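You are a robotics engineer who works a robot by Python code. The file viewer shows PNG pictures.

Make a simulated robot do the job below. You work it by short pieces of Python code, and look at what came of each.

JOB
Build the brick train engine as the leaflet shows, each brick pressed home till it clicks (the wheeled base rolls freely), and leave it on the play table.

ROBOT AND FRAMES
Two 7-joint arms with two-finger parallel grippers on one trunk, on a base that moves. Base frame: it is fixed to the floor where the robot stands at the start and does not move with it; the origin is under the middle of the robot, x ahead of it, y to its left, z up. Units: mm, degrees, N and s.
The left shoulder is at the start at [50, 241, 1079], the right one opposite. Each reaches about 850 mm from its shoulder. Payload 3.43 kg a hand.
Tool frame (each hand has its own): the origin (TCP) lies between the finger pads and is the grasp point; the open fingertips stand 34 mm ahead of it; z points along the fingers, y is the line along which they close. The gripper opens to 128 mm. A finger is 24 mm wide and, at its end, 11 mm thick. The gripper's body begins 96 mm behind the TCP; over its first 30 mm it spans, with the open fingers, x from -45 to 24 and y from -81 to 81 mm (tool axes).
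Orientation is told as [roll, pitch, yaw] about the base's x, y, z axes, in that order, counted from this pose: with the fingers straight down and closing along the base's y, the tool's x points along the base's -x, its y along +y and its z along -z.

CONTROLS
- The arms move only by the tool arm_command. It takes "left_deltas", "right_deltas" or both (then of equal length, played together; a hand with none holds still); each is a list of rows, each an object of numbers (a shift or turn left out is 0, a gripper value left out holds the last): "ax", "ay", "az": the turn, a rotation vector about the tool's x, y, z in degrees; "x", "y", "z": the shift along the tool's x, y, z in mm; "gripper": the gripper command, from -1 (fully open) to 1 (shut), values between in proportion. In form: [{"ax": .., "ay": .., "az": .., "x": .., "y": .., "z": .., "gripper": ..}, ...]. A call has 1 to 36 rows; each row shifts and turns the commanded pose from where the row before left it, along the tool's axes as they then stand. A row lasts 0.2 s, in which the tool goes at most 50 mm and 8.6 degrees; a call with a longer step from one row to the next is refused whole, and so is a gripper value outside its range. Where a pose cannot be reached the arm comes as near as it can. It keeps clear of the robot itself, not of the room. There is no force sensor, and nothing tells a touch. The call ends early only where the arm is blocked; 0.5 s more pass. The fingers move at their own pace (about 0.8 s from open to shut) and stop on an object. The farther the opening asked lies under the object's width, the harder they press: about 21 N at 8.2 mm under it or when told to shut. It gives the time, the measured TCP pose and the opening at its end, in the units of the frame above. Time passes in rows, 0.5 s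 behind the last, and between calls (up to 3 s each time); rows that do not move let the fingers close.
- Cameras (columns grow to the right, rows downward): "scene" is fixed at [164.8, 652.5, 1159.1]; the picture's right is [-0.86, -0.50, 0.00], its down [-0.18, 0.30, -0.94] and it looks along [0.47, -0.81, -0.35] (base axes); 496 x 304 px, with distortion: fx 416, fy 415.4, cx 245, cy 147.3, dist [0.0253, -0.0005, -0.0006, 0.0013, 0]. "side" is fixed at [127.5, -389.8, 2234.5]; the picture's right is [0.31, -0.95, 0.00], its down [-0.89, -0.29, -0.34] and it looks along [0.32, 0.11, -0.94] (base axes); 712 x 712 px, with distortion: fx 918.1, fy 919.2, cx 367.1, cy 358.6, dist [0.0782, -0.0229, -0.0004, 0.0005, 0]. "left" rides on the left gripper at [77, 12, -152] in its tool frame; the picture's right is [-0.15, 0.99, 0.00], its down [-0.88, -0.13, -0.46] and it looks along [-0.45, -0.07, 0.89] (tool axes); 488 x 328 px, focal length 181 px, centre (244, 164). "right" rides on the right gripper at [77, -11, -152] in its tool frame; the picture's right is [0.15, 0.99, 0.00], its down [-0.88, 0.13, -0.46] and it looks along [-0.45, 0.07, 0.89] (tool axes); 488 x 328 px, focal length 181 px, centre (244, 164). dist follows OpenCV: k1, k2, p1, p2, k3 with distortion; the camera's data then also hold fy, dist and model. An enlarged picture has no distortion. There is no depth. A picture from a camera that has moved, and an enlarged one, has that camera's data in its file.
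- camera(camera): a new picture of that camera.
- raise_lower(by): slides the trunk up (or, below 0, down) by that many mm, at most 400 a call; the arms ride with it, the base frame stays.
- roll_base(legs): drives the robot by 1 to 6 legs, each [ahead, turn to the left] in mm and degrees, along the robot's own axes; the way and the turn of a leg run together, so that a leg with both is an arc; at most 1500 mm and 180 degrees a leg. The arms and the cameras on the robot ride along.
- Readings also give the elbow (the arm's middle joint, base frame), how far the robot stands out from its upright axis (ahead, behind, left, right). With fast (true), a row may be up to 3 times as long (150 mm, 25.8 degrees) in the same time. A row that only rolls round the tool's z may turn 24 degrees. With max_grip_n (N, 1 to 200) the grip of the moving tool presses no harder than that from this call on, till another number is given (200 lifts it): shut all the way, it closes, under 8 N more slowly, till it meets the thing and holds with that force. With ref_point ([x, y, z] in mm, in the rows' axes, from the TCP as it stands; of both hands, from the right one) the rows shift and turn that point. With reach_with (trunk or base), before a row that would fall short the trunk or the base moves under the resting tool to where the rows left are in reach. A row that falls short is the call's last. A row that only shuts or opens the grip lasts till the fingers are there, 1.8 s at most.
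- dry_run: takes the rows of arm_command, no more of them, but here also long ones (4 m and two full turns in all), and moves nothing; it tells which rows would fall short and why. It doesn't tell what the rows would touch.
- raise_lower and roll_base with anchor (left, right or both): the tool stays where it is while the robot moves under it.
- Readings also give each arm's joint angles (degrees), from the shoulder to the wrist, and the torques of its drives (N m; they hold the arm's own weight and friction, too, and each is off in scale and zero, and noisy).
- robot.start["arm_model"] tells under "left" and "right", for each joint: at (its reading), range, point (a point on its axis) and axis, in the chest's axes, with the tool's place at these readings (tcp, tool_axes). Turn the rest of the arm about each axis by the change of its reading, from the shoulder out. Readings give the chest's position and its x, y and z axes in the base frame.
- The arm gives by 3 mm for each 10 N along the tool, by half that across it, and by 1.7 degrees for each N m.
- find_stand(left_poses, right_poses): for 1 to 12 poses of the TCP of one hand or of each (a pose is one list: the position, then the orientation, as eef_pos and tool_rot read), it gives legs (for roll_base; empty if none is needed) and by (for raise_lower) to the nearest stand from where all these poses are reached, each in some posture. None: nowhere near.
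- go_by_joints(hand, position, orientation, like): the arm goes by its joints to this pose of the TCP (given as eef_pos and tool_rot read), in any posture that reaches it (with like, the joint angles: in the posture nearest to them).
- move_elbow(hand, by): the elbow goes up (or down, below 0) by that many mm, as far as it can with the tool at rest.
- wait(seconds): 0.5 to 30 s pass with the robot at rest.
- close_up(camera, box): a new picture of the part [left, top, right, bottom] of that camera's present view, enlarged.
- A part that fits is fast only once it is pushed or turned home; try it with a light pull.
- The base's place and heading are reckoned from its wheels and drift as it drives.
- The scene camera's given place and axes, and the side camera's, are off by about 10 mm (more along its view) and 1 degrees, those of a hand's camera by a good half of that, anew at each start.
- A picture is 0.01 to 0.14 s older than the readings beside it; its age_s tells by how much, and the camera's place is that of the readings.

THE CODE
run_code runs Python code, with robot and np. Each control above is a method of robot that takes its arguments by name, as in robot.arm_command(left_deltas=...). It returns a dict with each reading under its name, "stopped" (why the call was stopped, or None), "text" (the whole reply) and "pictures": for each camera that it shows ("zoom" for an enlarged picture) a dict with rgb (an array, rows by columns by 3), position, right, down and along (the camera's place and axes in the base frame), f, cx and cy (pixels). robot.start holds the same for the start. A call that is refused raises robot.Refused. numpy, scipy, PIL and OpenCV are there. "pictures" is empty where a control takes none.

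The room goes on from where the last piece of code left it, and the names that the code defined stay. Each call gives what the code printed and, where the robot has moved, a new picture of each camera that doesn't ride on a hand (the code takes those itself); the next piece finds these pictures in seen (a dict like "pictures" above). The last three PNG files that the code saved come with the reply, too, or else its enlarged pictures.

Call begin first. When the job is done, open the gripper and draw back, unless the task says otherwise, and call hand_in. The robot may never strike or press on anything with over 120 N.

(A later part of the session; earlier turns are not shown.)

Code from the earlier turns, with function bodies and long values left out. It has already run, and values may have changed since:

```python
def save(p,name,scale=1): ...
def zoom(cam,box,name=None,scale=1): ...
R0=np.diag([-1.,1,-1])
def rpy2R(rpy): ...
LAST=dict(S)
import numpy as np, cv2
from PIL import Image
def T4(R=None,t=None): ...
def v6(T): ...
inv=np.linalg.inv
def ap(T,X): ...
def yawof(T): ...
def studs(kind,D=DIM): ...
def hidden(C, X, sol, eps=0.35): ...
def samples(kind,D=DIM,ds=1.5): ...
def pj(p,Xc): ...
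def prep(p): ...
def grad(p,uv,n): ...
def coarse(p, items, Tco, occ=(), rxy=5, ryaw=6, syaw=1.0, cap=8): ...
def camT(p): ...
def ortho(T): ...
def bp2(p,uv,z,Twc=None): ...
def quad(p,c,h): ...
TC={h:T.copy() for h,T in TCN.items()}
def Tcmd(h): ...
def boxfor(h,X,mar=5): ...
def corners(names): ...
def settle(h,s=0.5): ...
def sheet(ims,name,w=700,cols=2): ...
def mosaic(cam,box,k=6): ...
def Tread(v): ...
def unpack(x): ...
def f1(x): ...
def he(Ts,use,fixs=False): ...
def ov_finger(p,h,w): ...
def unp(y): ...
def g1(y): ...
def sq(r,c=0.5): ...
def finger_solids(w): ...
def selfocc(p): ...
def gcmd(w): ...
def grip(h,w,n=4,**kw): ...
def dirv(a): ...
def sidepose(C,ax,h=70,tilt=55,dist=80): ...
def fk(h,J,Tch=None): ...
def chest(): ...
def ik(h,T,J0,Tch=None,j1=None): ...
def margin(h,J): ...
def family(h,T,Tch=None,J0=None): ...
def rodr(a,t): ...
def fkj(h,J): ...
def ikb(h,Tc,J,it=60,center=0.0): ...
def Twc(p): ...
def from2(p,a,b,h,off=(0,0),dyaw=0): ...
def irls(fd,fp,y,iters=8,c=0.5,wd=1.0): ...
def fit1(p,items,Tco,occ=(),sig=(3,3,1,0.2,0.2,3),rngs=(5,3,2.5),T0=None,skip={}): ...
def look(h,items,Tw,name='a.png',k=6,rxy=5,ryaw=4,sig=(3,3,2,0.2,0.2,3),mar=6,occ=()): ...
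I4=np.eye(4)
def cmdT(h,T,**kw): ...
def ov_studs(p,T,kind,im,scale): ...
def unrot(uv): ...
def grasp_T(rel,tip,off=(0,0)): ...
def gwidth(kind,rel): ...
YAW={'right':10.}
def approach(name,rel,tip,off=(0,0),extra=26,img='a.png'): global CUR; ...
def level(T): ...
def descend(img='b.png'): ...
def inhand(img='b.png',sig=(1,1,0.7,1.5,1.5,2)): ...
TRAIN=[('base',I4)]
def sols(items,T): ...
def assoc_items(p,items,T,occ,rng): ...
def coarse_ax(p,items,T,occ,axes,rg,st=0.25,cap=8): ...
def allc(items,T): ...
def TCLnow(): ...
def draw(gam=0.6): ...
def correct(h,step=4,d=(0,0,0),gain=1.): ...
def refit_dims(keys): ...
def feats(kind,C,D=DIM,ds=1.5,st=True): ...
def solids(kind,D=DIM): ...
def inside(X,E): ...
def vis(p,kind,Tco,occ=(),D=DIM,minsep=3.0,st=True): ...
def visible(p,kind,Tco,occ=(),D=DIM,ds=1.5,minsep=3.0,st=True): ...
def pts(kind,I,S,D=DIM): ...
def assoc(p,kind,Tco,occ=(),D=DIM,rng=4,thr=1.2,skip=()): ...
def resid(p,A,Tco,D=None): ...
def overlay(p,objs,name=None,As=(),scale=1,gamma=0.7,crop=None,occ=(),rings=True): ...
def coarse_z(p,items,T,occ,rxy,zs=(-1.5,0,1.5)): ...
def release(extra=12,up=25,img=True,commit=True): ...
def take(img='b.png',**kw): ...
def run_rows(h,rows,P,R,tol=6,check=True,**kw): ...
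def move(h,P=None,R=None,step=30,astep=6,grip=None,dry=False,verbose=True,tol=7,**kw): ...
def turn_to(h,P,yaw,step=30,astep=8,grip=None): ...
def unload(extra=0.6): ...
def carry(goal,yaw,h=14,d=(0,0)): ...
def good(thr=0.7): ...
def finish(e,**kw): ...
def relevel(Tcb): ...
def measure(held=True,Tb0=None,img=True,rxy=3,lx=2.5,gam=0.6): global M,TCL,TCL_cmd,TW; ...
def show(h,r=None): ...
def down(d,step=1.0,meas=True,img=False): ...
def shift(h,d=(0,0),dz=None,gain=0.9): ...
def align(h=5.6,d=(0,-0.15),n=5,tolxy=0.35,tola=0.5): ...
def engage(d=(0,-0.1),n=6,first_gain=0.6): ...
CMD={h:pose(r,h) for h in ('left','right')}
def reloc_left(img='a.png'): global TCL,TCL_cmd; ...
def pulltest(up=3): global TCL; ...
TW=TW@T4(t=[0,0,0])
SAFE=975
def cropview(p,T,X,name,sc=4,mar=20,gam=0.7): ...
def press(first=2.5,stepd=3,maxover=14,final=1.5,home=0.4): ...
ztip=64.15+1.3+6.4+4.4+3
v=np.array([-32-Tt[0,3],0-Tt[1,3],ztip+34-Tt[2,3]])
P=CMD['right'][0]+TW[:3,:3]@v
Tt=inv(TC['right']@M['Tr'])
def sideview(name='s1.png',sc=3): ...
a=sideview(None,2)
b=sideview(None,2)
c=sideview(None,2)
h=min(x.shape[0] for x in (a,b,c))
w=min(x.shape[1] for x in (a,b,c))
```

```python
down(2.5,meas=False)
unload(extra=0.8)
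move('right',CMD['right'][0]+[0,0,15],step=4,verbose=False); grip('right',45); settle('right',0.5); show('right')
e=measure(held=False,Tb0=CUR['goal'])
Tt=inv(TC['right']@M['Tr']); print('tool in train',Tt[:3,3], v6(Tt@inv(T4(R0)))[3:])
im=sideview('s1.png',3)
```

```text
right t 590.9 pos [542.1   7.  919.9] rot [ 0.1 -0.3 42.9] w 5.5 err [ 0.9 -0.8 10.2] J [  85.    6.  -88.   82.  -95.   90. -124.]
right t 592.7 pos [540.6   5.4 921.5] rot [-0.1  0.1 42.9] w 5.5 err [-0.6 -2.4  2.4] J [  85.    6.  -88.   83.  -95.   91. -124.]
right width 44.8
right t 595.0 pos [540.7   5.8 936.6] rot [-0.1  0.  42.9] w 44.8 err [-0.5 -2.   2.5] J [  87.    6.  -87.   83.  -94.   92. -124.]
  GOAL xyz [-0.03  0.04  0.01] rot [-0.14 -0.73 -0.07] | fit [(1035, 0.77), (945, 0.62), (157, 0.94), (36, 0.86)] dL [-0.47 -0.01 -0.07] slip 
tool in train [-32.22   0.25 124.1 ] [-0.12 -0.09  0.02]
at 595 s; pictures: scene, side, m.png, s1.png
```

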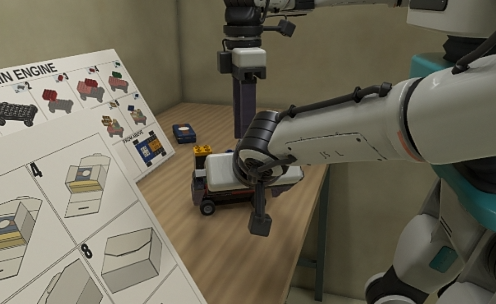

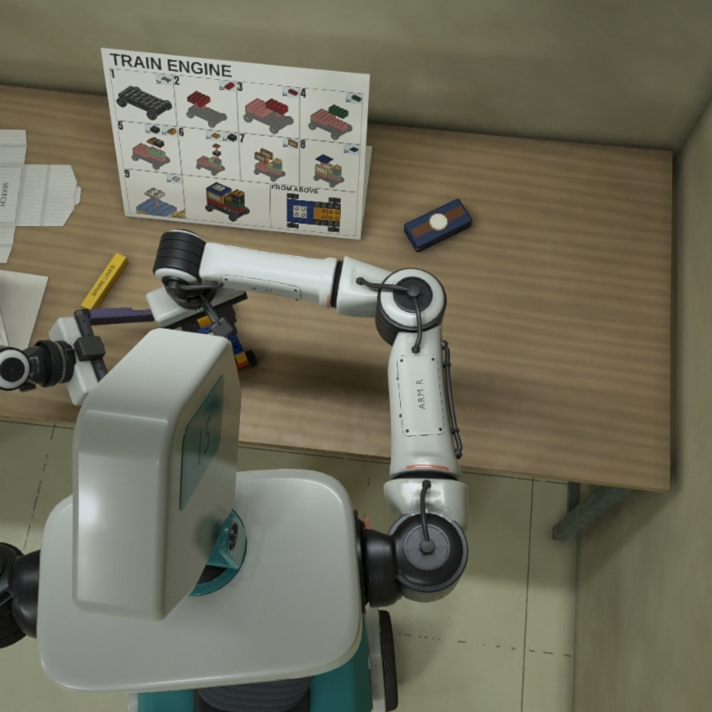

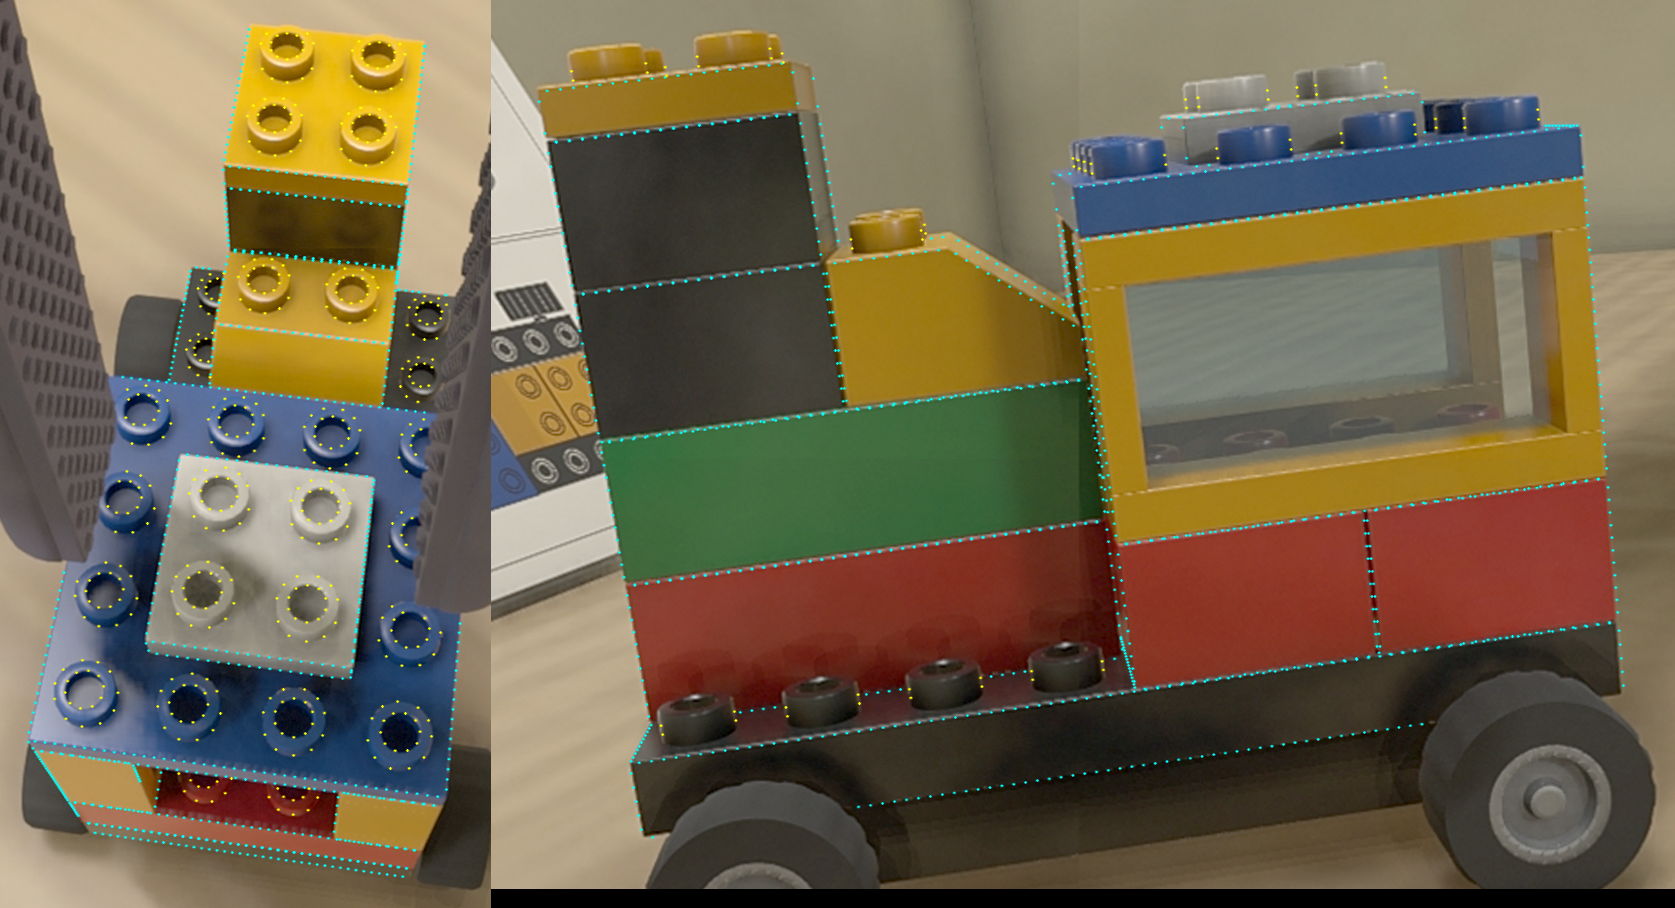

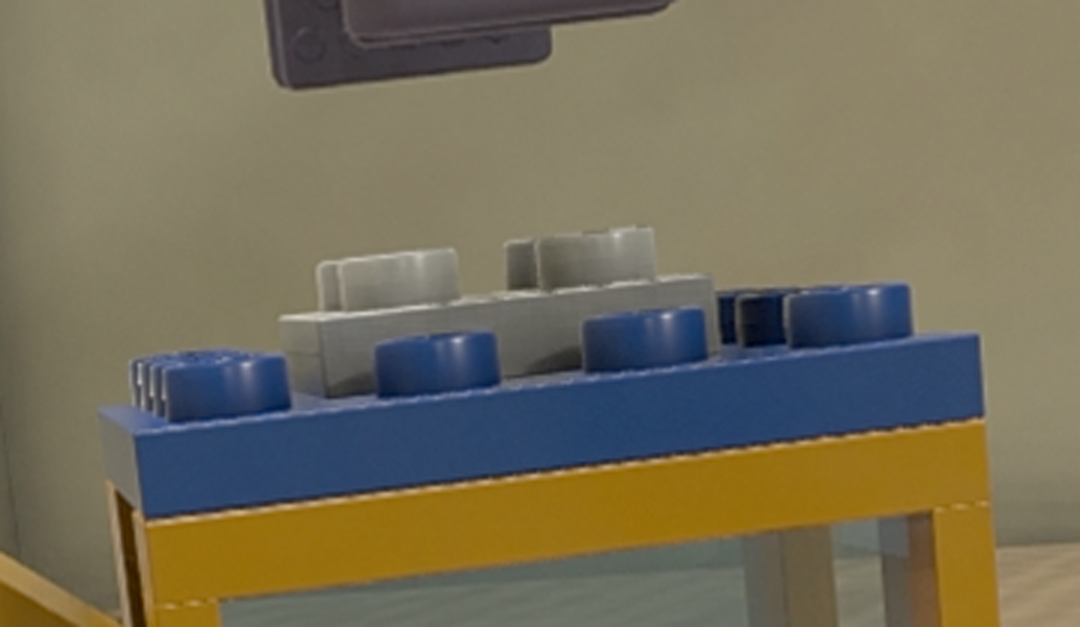

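```python
TRAIN.append((CUR['kind'],CUR['goal']))
TRAIN_FULL=list(TRAIN); TRAIN.pop()
Tt=inv(TC['right']@M['Tr'])
v=np.array([-32-Tt[0,3],0-Tt[1,3],64.15+6.4+1.6+34+0.8-Tt[2,3]]); print(v)
move('right',CMD['right'][0]+TW[:3,:3]@v,step=3,verbose=False); settle('right',0.6); show('right')
e=measure(held=False,Tb0=CUR['goal'],img=False)
Tt=inv(TC['right']@M['Tr']); print('tool in train',Tt[:3,3],'tip over plate top',Tt[2,3]-34-64.15-6.4)
im=sideview('s1.png',3)
```

```text
[  0.22  -0.25 -17.15]
right t 597.2 pos [540.6   6.  918.1] rot [-0.1  0.  42.9] w 44.8 err [-0.9 -1.8  1.1] J [  85.    6.  -89.   83.  -95.   90. -124.]
  GOAL xyz [-0.06 -0.03  0.16] rot [-0.25 -0.77 -0.07] | fit [(968, 0.79), (938, 0.66), (176, 0.93), (29, 0.69)] dL [ 0.02 -0.   -0.03] slip 
tool in train [-32.64   0.74 106.29] tip over plate top 1.7441260721031622
at 597 s; pictures: scene, side, s1.png
```

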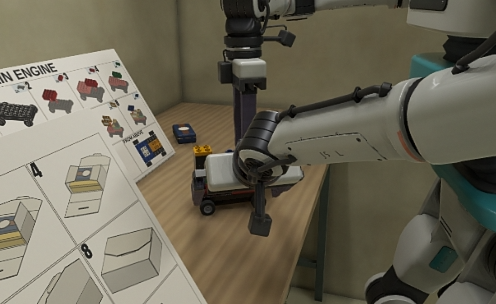

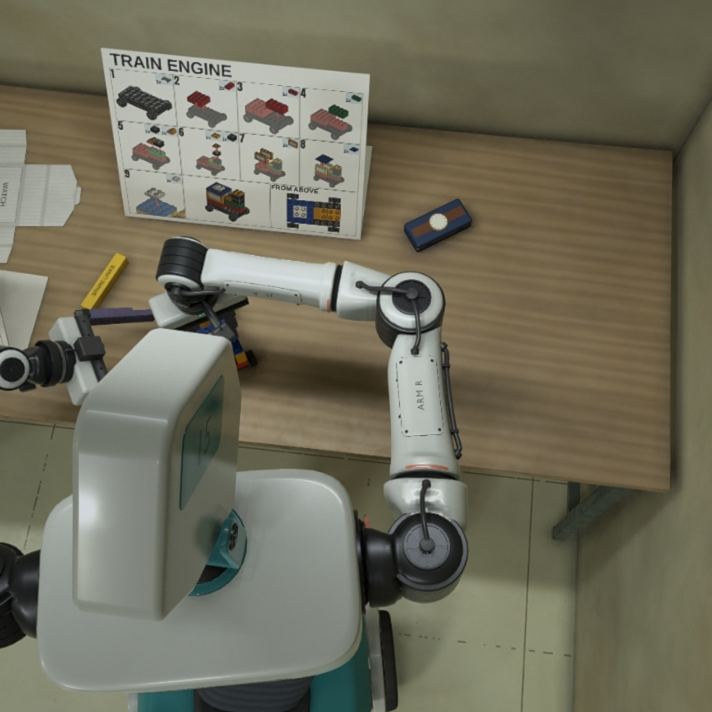

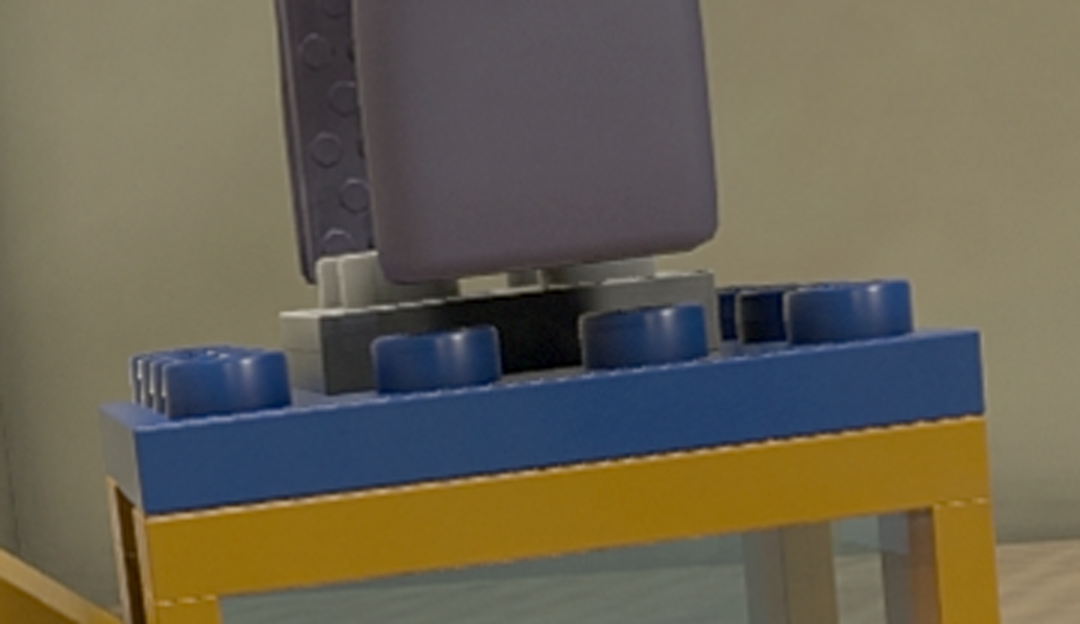

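```python
grip('right',18); settle('right',0.5); show('right')
X=[[-66,32,-5],[2,32,-5],[-66,16,85],[2,16,85]]
Tl=TCLnow(); uv=pj(dict(f=181.1,cx=244,cy=164),ap(Tl,np.array(X,float))); box=[*(uv.min(0)-5),*(uv.max(0)+5)]
pa=mosaic('left',box); a=cropview(pa,Tl,X,None,sc=1.5)
down(-3.2,meas=False)
pb=mosaic('left',box); b=cropview(pb,Tl,X,None,sc=1.5)
down(3.2,meas=False)
h=min(a.shape[0],b.shape[0])
Image.fromarray(np.hstack([a[:h],b[:h]])).save('s1.png')
```

```text
right width 25.1
right t 598.8 pos [540.7   5.9 918.1] rot [ 0.   0.  42.9] w 25.0 err [-0.8 -1.9  1.1] J [  85.    6.  -89.   83.  -95.   90. -124.]
right t 600.4 pos [540.9   7.3 922.8] rot [ 0.   0.1 42.9] w 25.0 err [-0.6 -0.5  2.6] J [  86.    6.  -88.   82.  -94.   91. -124.]
right t 602.3 pos [541.8   6.6 918.5] rot [-0.2 -0.1 42.8] w 25.0 err [ 0.3 -1.2  1.5] J [  85.    6.  -89.   82.  -95.   90. -124.]
at 602 s; pictures: scene, side, s1.png
```

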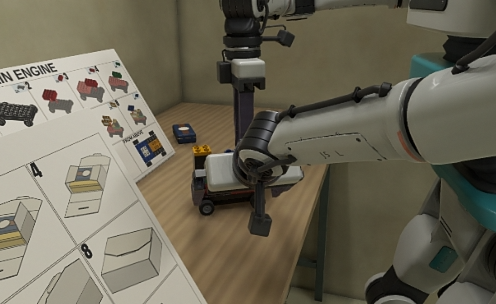

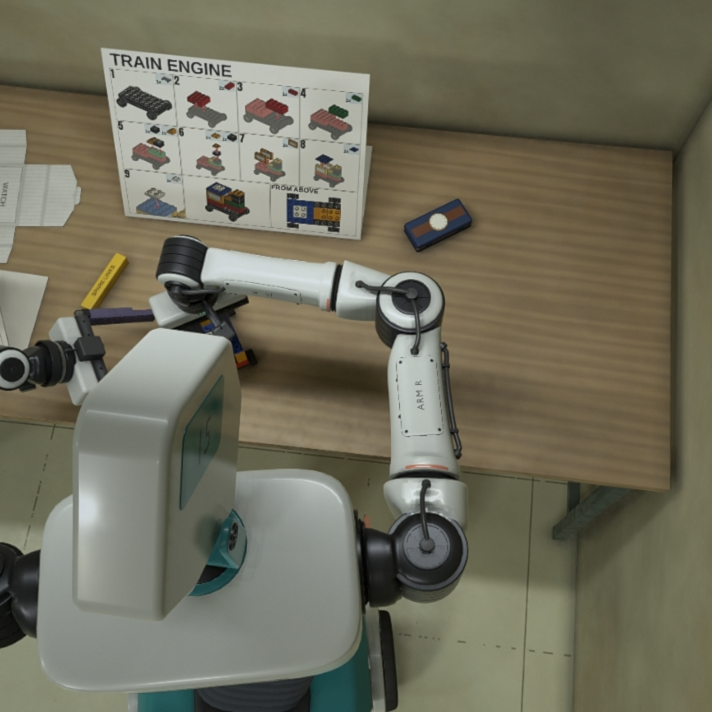

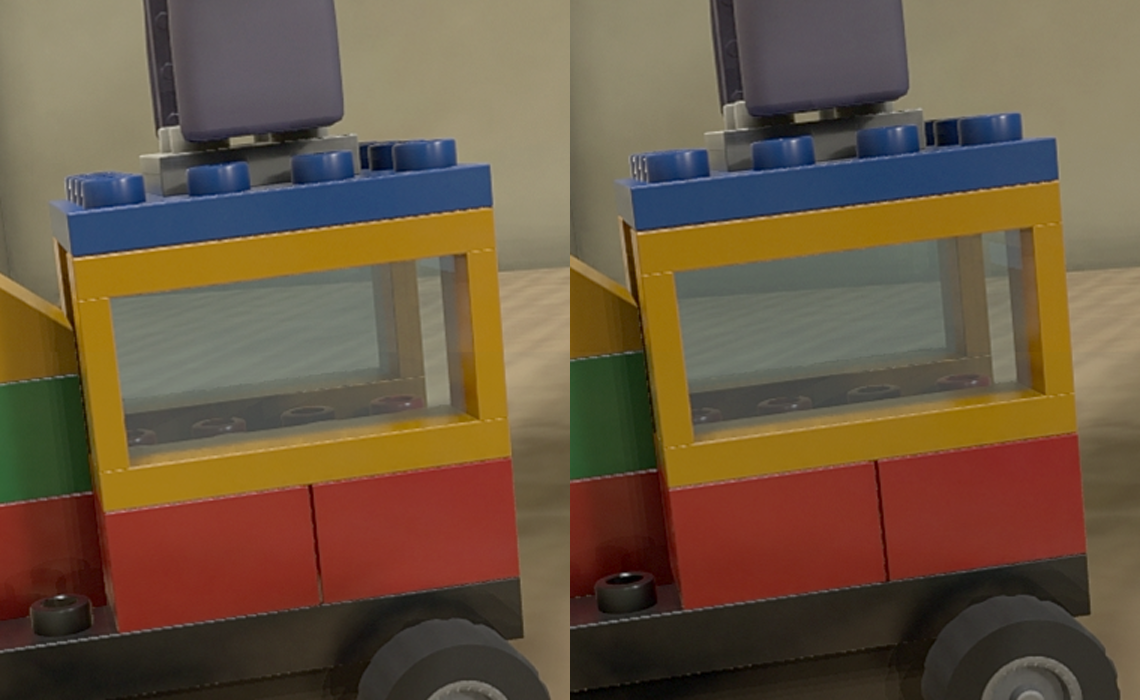

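```python
down(0.5,meas=False)
CUR['w']=31.8
e=release(extra=14,up=25)
print(len(TRAIN)); print(TW[:3,3],yawof(TW))
print(LAST['text'] if 'text' in LAST else LAST.keys())
```

```text
right t 603.1 pos [541.7   6.7 918.5] rot [-0.2 -0.1 42.8] w 25.0 err [ 0.2 -1.1  2. ] J [  85.    6.  -89.   82.  -95.   90. -124.]
right width 45.7
right t 605.8 pos [540.6   5.  942.6] rot [-0.1  0.  42.8] w 45.7 err [-0.9 -2.8  1.1] J [  87.    7.  -87.   83.  -93.   92. -123.]
  GOAL xyz [-0.05  0.03  0.06] rot [-0.09 -0.81 -0.05] | fit [(1075, 0.77), (942, 0.59), (158, 0.97), (37, 0.73)] dL [ 1.6  -0.54  0.06] slip 
placed white 12
13
[565.68  28.59 811.8 ] 42.77022012209196
time: 605.8
left_eef_pos: [496.5, 106.3, 852.6]
left_tool_rot: [0.3, -51.9, -48.4]
left_width: 128.0
left_joint angles: [63.6, 63.9, -92.3, 108.0, 113.9, -26.4, -55.7]
left_joint torques: [9.86, 3.08, 6.83, 2.17, 0.38, 0.42, 0.04]
left_elbow: [112.1, 345.5, 1111.9]
right_eef_pos: [540.6, 5.0, 942.6]
right_tool_rot: [-0.1, 0.0, 42.8]
right_width: 45.7
right_joint angles: [87.3, 6.6, -87.0, 83.2, -93.0, 92.5, -123.4]
right_joint torques: [14.68, -1.01, 6.08, 0.64, 0.03, 0.01, -0.06]
right_elbow: [570.5, -294.2, 1166.5]
trunk travel left (down, up): [-352.0, 49.0]
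robot x, y, heading: [137.4, -195.9, 23.1]
stands out: [530.0, 280.0, 574.0, 313.0]
chest position: [139.3, -197.3, 1179.4]
chest axes: [[0.9203, 0.3912, 0.0], [-0.3912, 0.9203, 0.0], [0.0, 0.0, 1.0]]
at 606 s; pictures: scene, side, m.png
```

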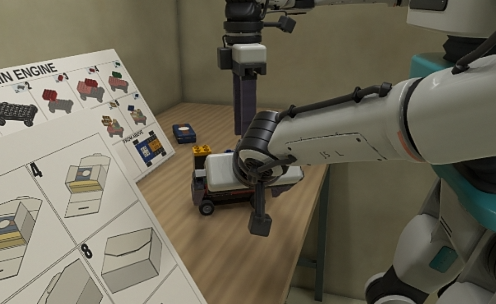

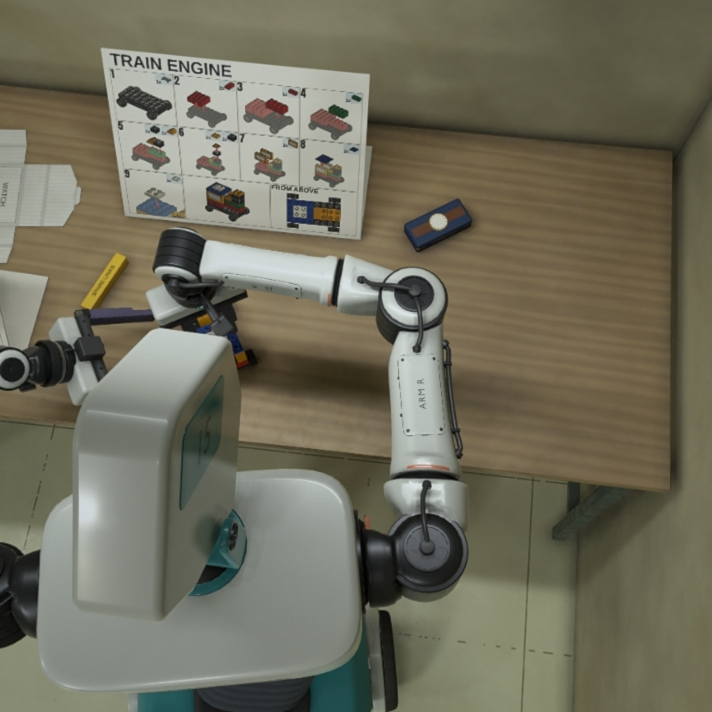

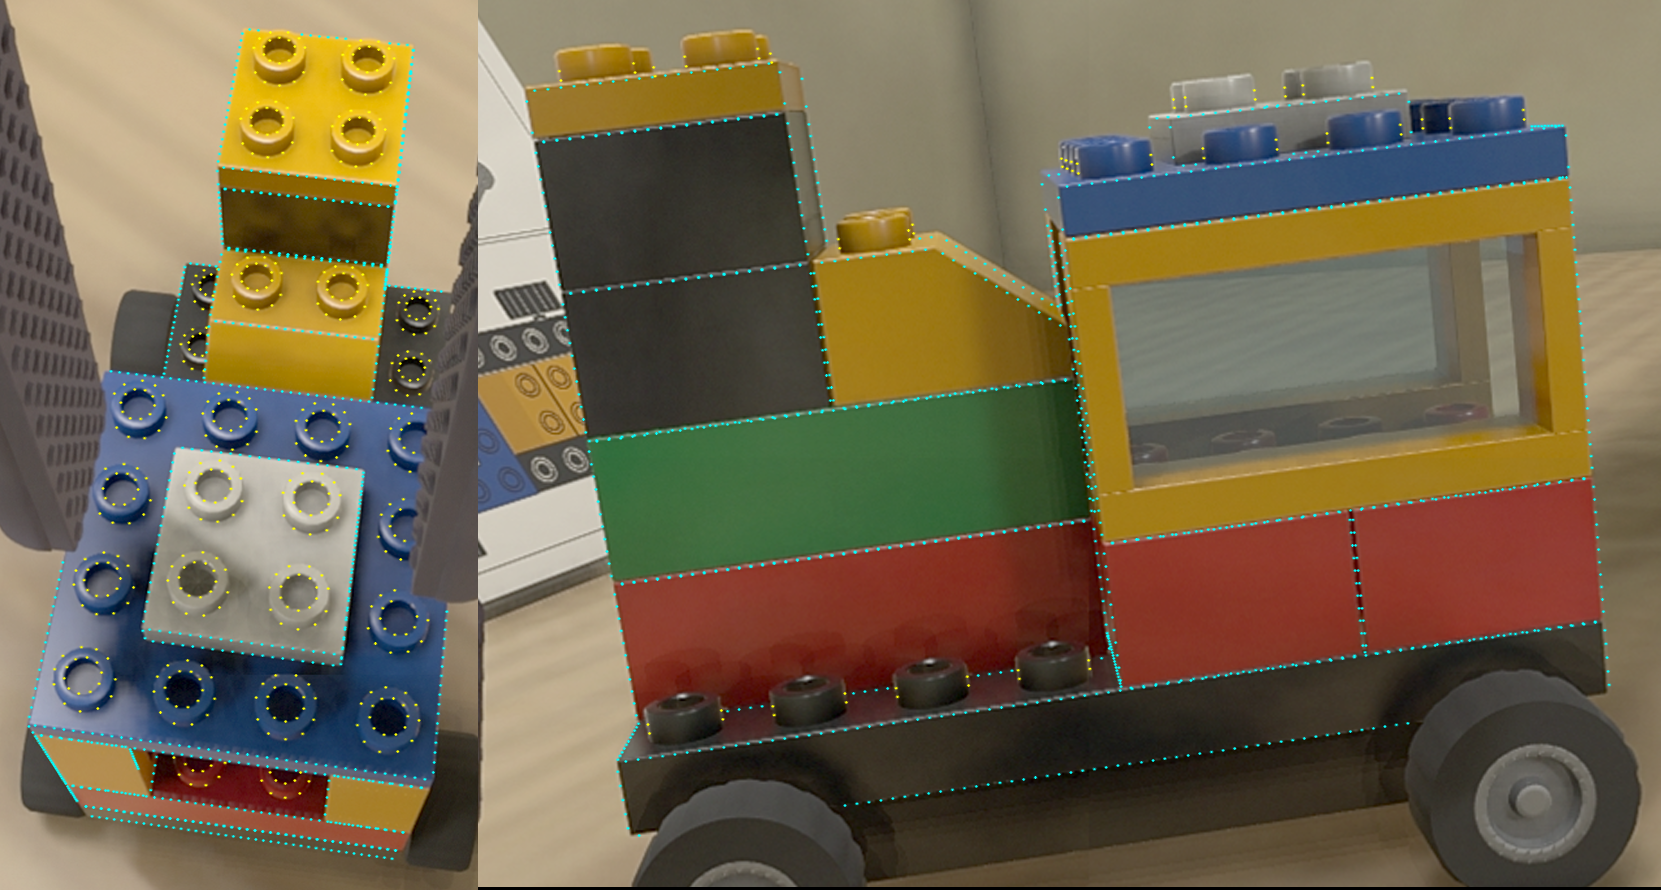

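```python
P=CMD['right'][0].copy(); P[2]=SAFE; move('right',P,verbose=False)
Q=ap(TW,np.array([[45,-150,0.]]))[0]; print(Q)
YAW['right']=42.8
turn_to('right',[Q[0],Q[1],SAFE],42.8,astep=8,step=30)
move('right',[Q[0],Q[1],845],step=25,verbose=False); settle('right',0.6); show('right')
r=robot.camera(camera='right'); p=r['pictures']['right']; save(p,'r.png',2)
Xt=allc(TRAIN,I4)
pr=mosaic('right',boxfor('right',ap(TW,Xt),6))
im=(255*(pr['rgb']/255.)**0.7).astype(np.uint8); print(im.shape)
Image.fromarray(np.rot90(im,1)).resize((int(im.shape[0]*1.5),int(im.shape[1]*1.5)),Image.BICUBIC).save('far.png')
```

```text
[700.57 -50.96 811.8 ]
right t 608.2 pos [699.3 -50.  976.8] rot [ 0.   0.1 42.9] w 45.7 err [-1.3  1.   1.8] J [  91.   13.  -85.   60.  -92.   95. -152.]
right t 610.6 pos [700.7 -53.6 847.6] rot [-0.1  0.  42.9] w 45.7 err [ 0.1 -2.6  2.6] J [  80.   12.  -90.   57.  -97.   83. -154.]
(1284, 960, 3)
at 611 s; pictures: scene, side, r.png, far.png
```

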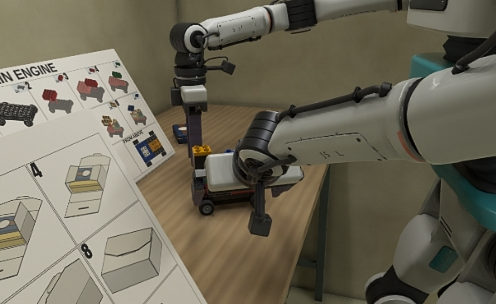

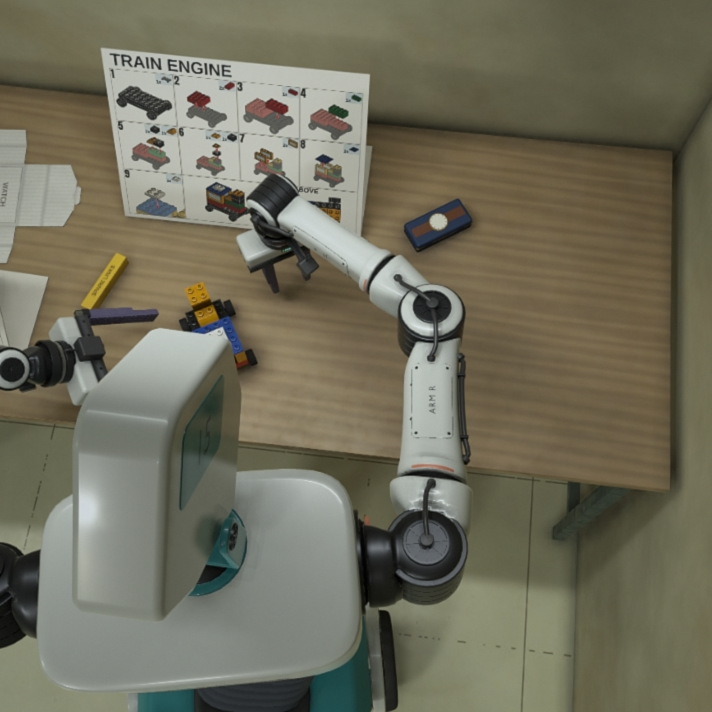

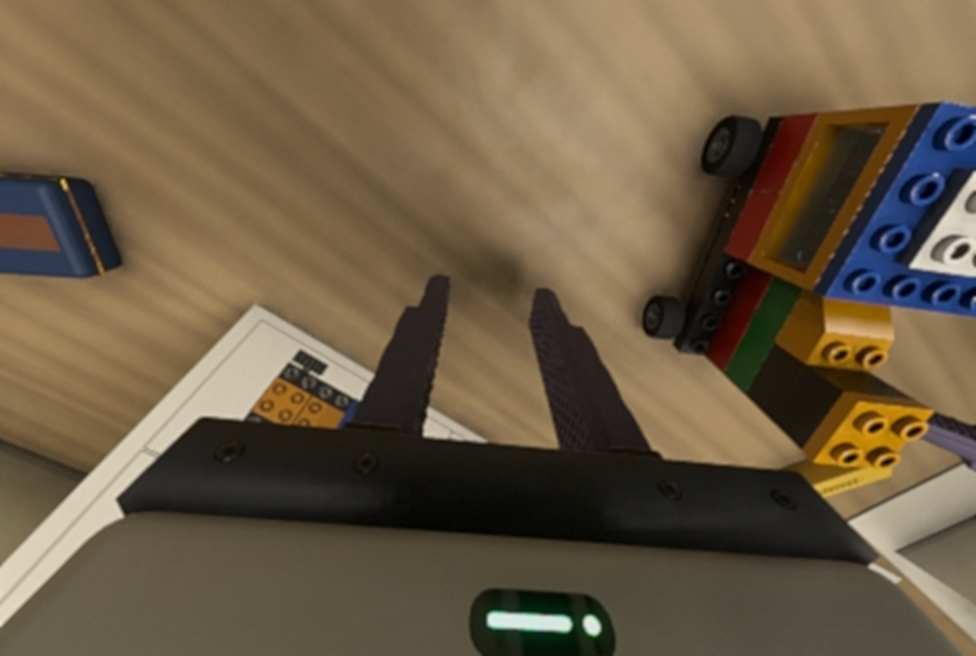

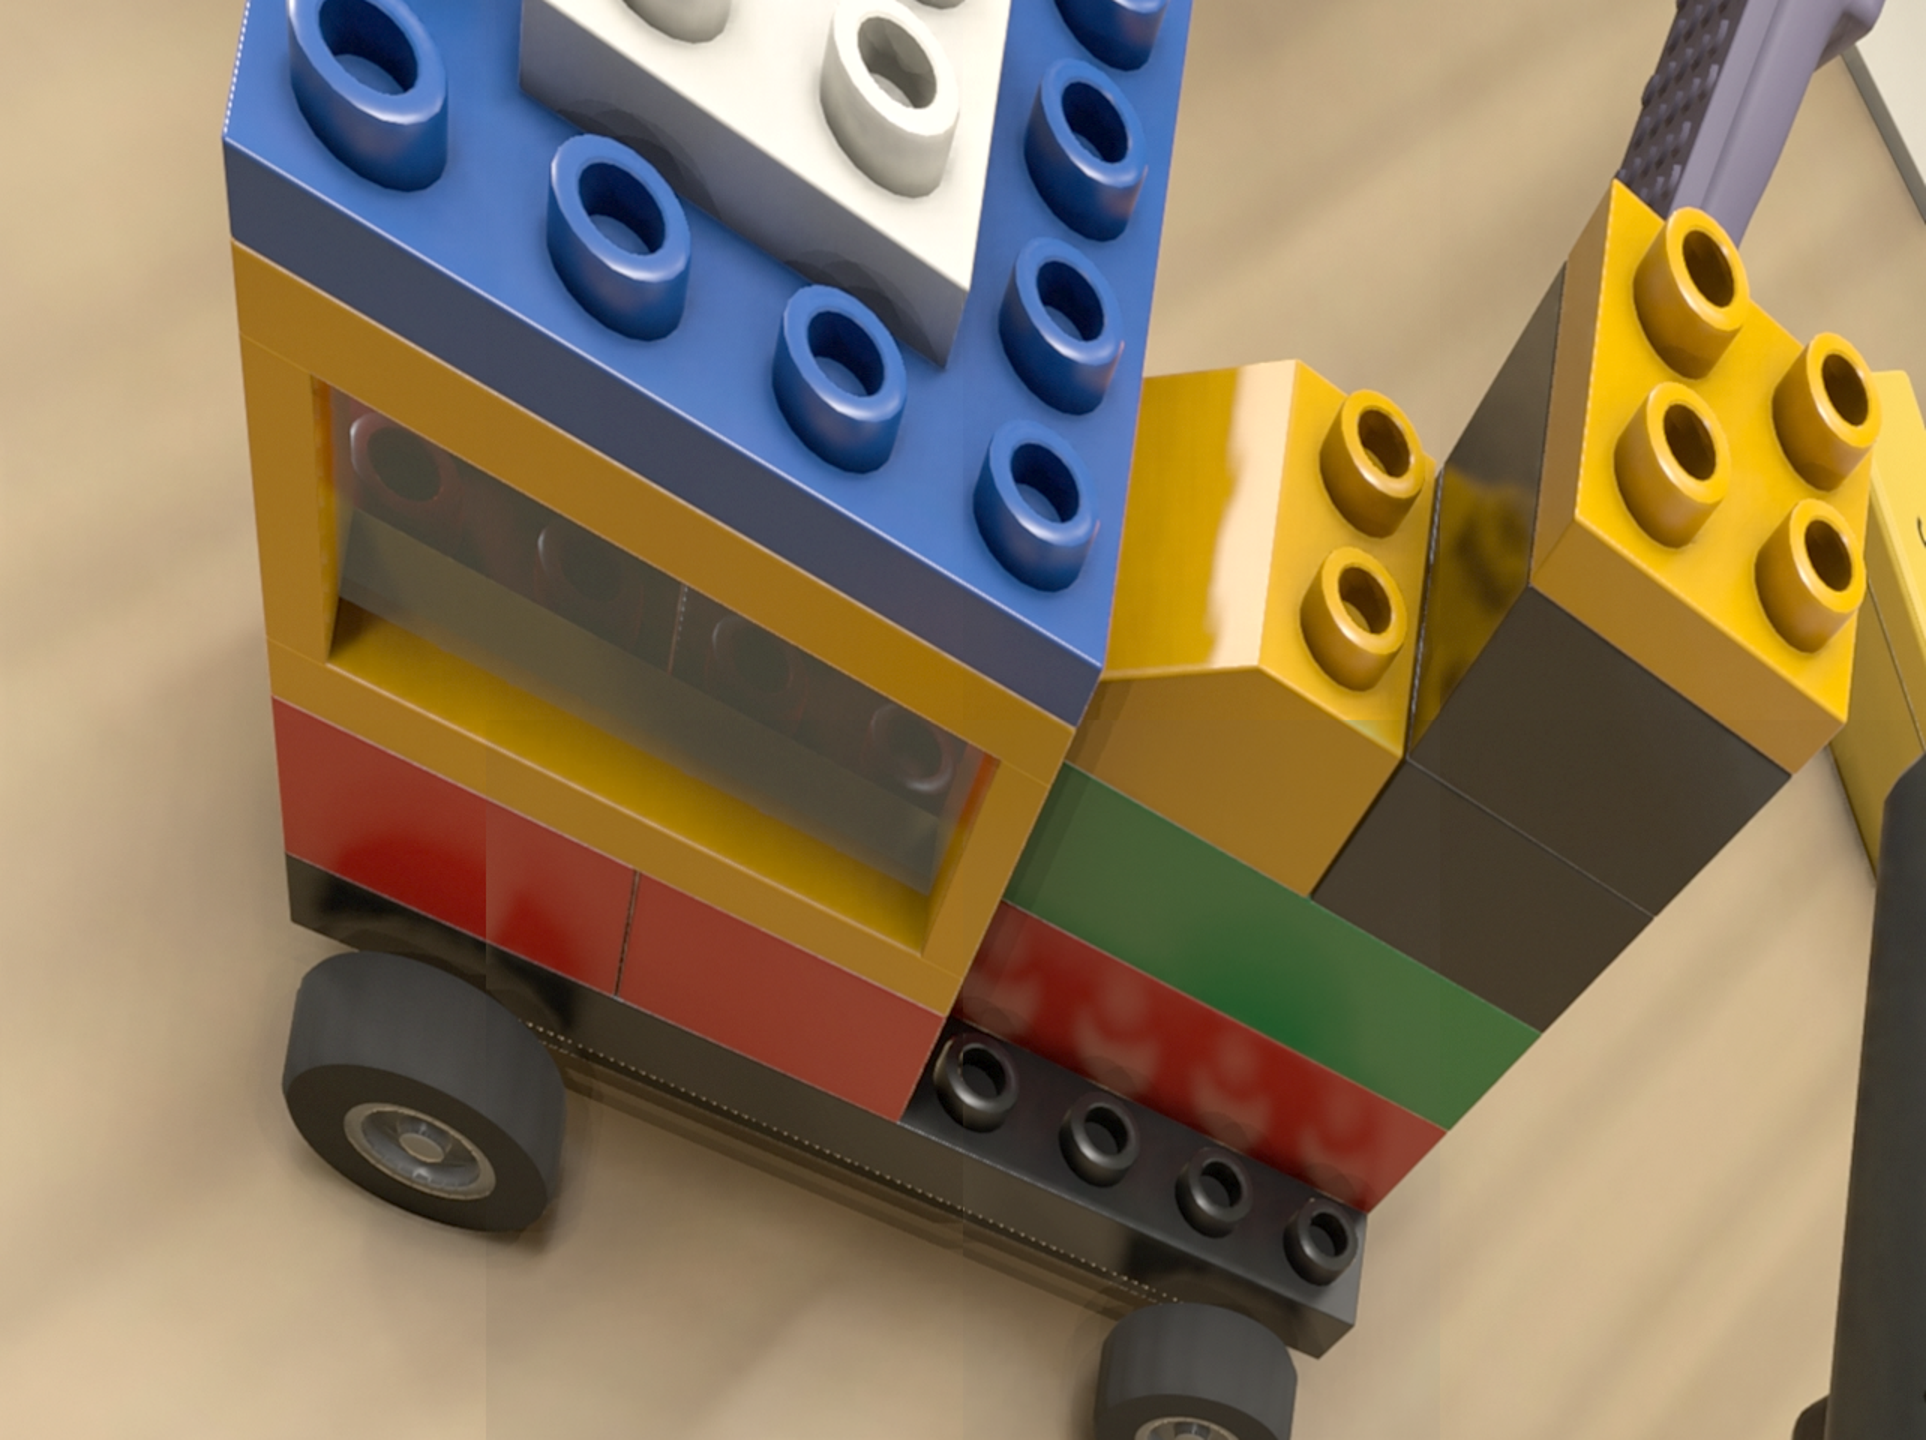

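```python
P=CMD['right'][0].copy(); P[2]=990; move('right',P,verbose=False)
turn_to('right',[590,-260,1000],42.8,astep=8,step=30,grip=-1)
print(move('left',CMD['left'][0]+[-20,0,140],step=20,dry=True))
```

```text
right t 614.2 pos [ 589.4 -262.1 1002.9] rot [-0.3 -0.2 42.9] w 127.7 err [-0.6 -2.1  2.9] J [  91.   57.  -80.  119.  -84.  100. -137.]
every row is in reach
at 614 s; pictures: scene, side
```

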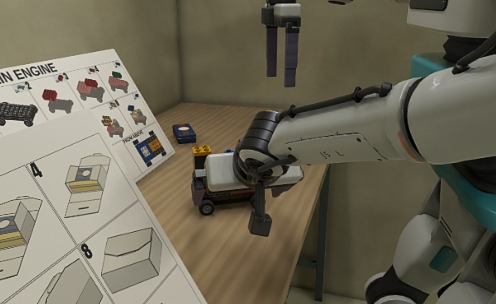

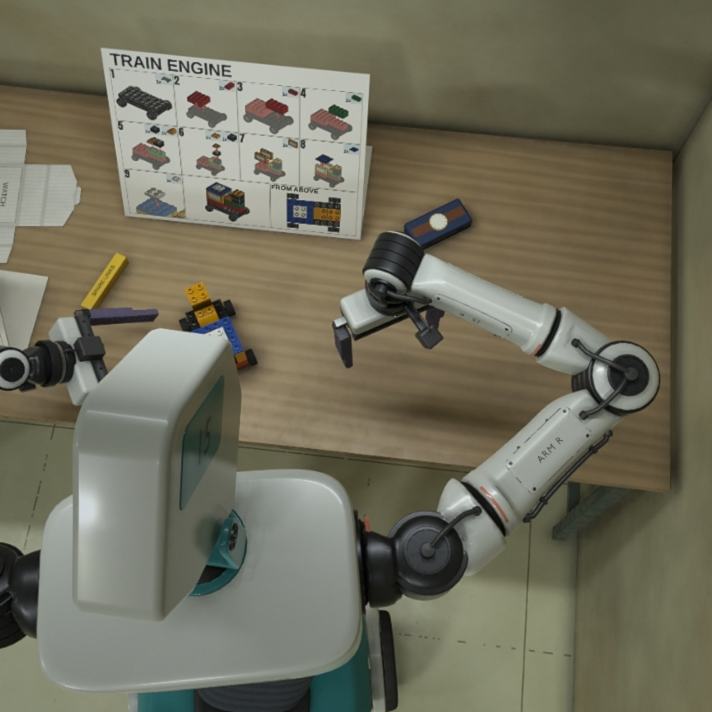

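```python
move('left',CMD['left'][0]+[-20,0,140],step=15)
robot.wait(seconds=2)
zoom('scene',[150,110,300,240],'f1.png',1)
zoom('side',[60,220,300,400],'f2.png',1)
r=robot.camera(camera='left'); save(r['pictures']['left'],'f3.png',2)
```

```text
left t 616.6 pos [475.8 104.7 994.9] rot [  0.2 -51.9 -48.4] w 128.0 err [-0.5 -1.1  1.8] J [ 78.  74. -86. 122. 112. -40. -37.]
at 619 s; pictures: scene, side, f1.png, f2.png, f3.png
```

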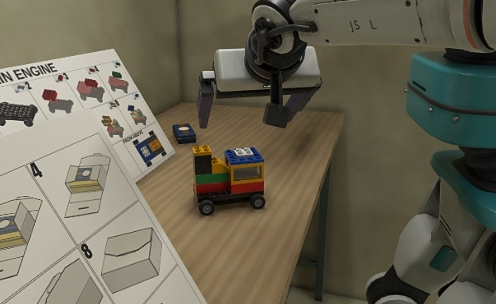

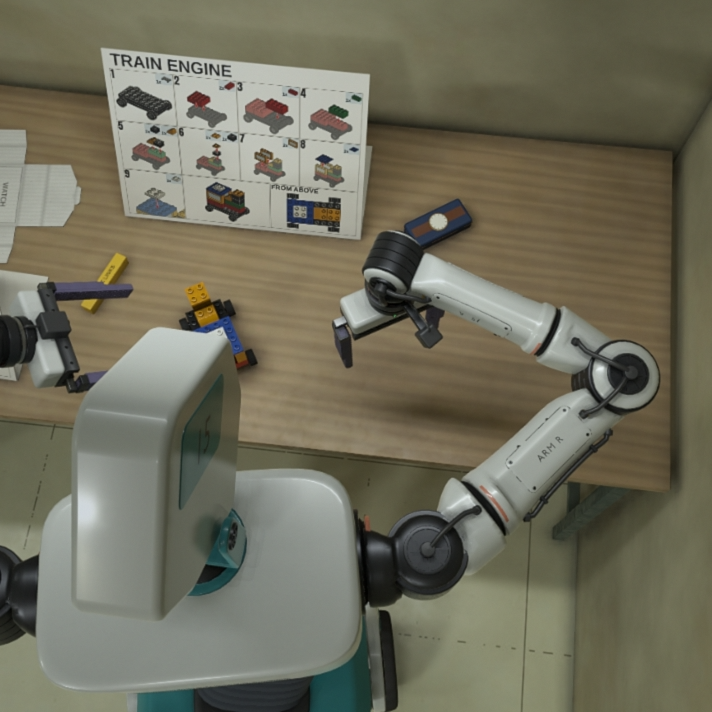

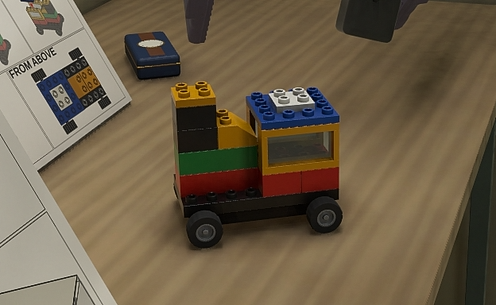

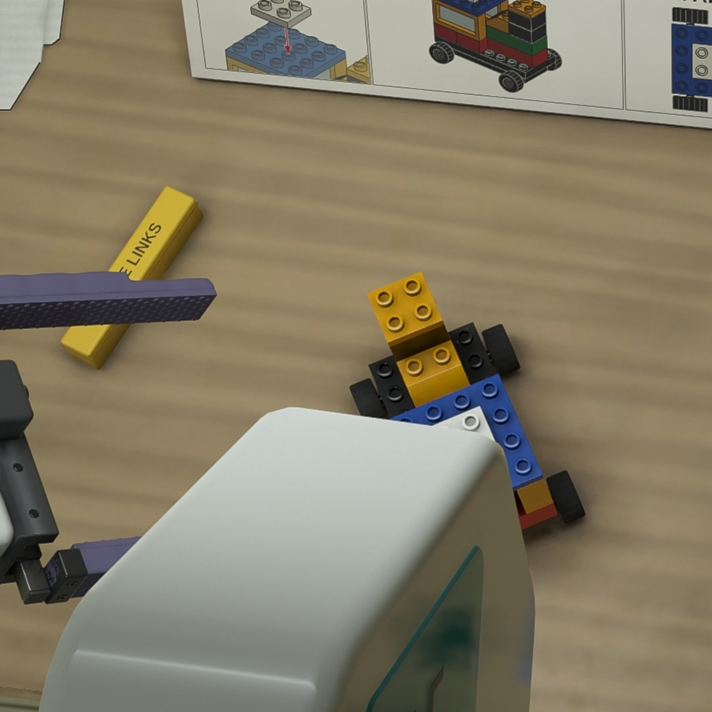

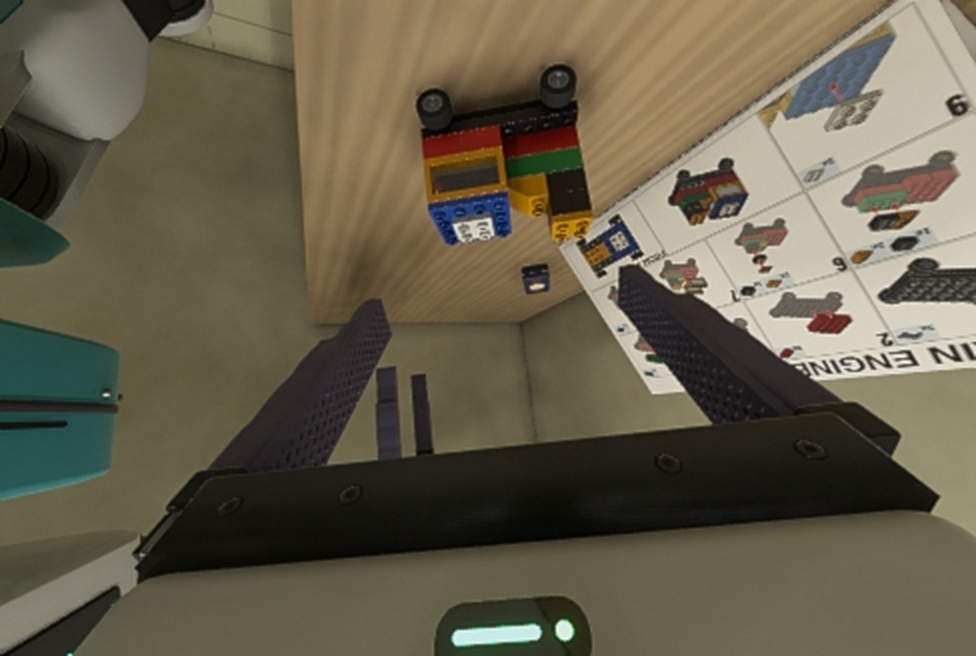

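```python
s=robot.start['pictures']
a=s['side']['rgb']; b=robot.camera(camera='side')['pictures']['side']['rgb']
Image.fromarray(np.hstack([a,b])).save('c1.png')
a=s['scene']['rgb']; b=robot.camera(camera='scene')['pictures']['scene']['rgb']
Image.fromarray(np.hstack([a,b])).save('c2.png')
zoom('side',[185,170,365,240],'c3.png',1)
```

```text
at 619 s; pictures: c1.png, c2.png, c3.png
```

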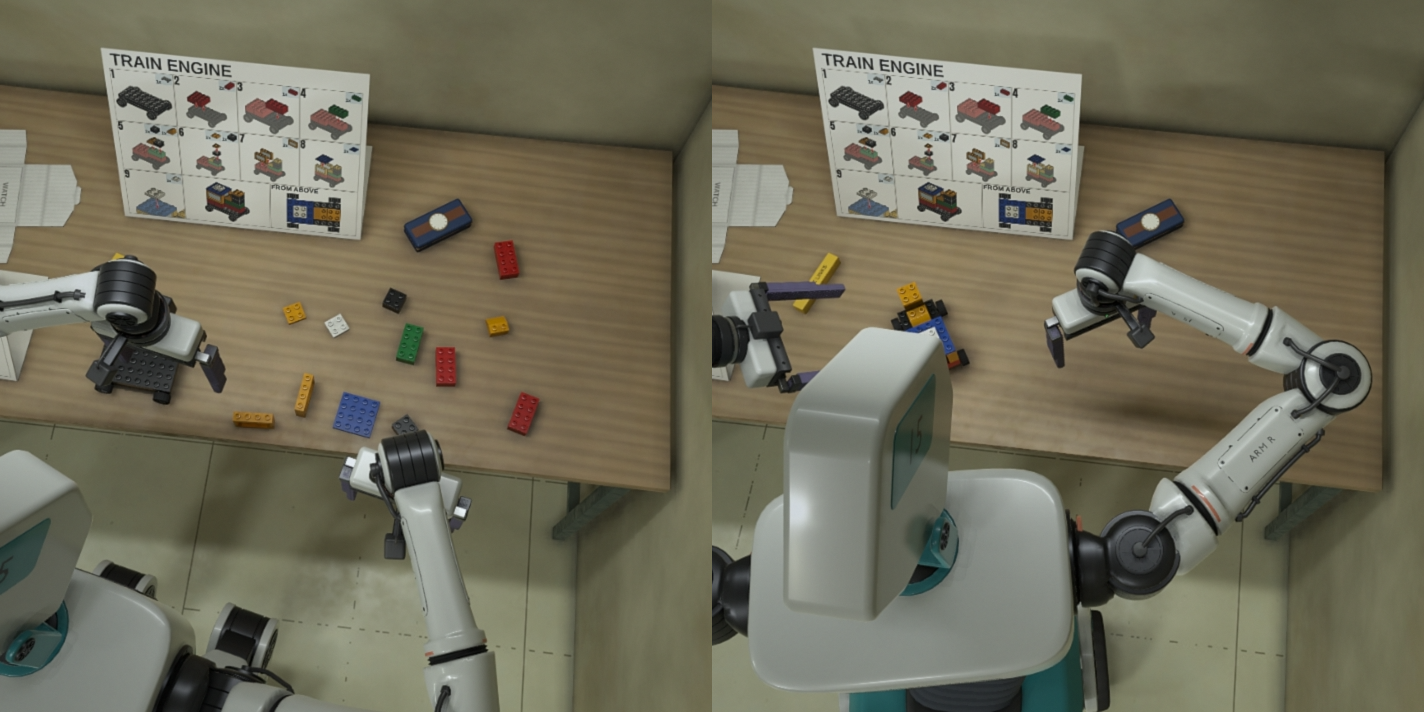

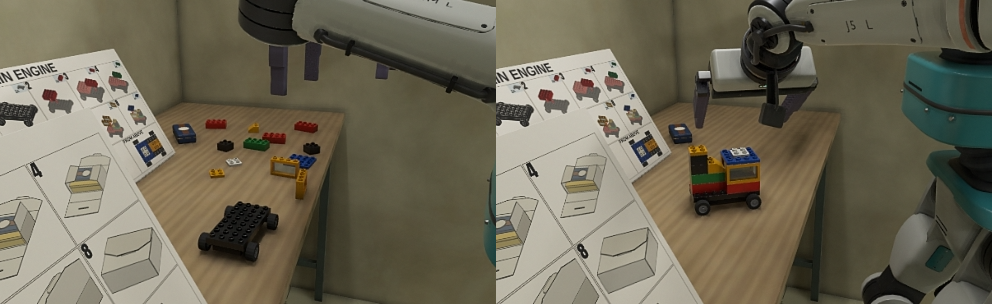

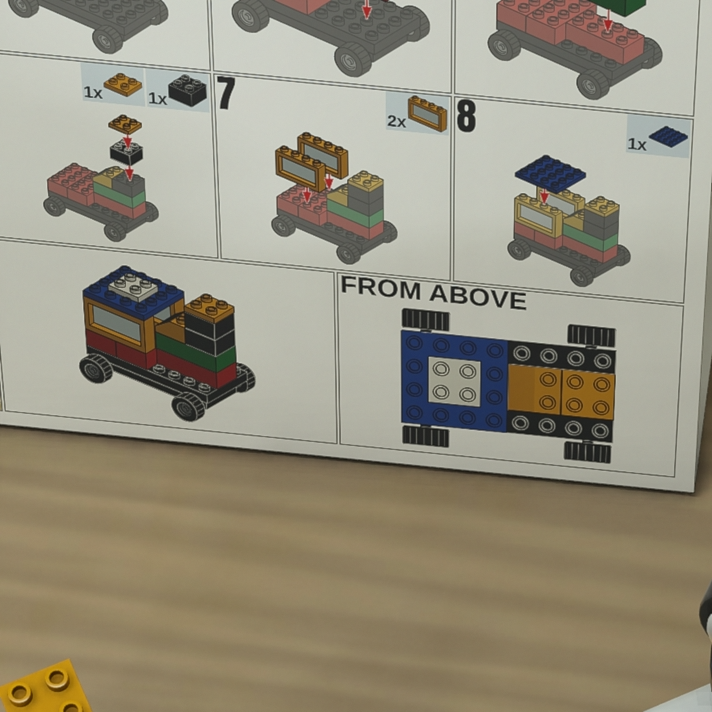

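Request:
hand_in()

```text
Handed in.
```

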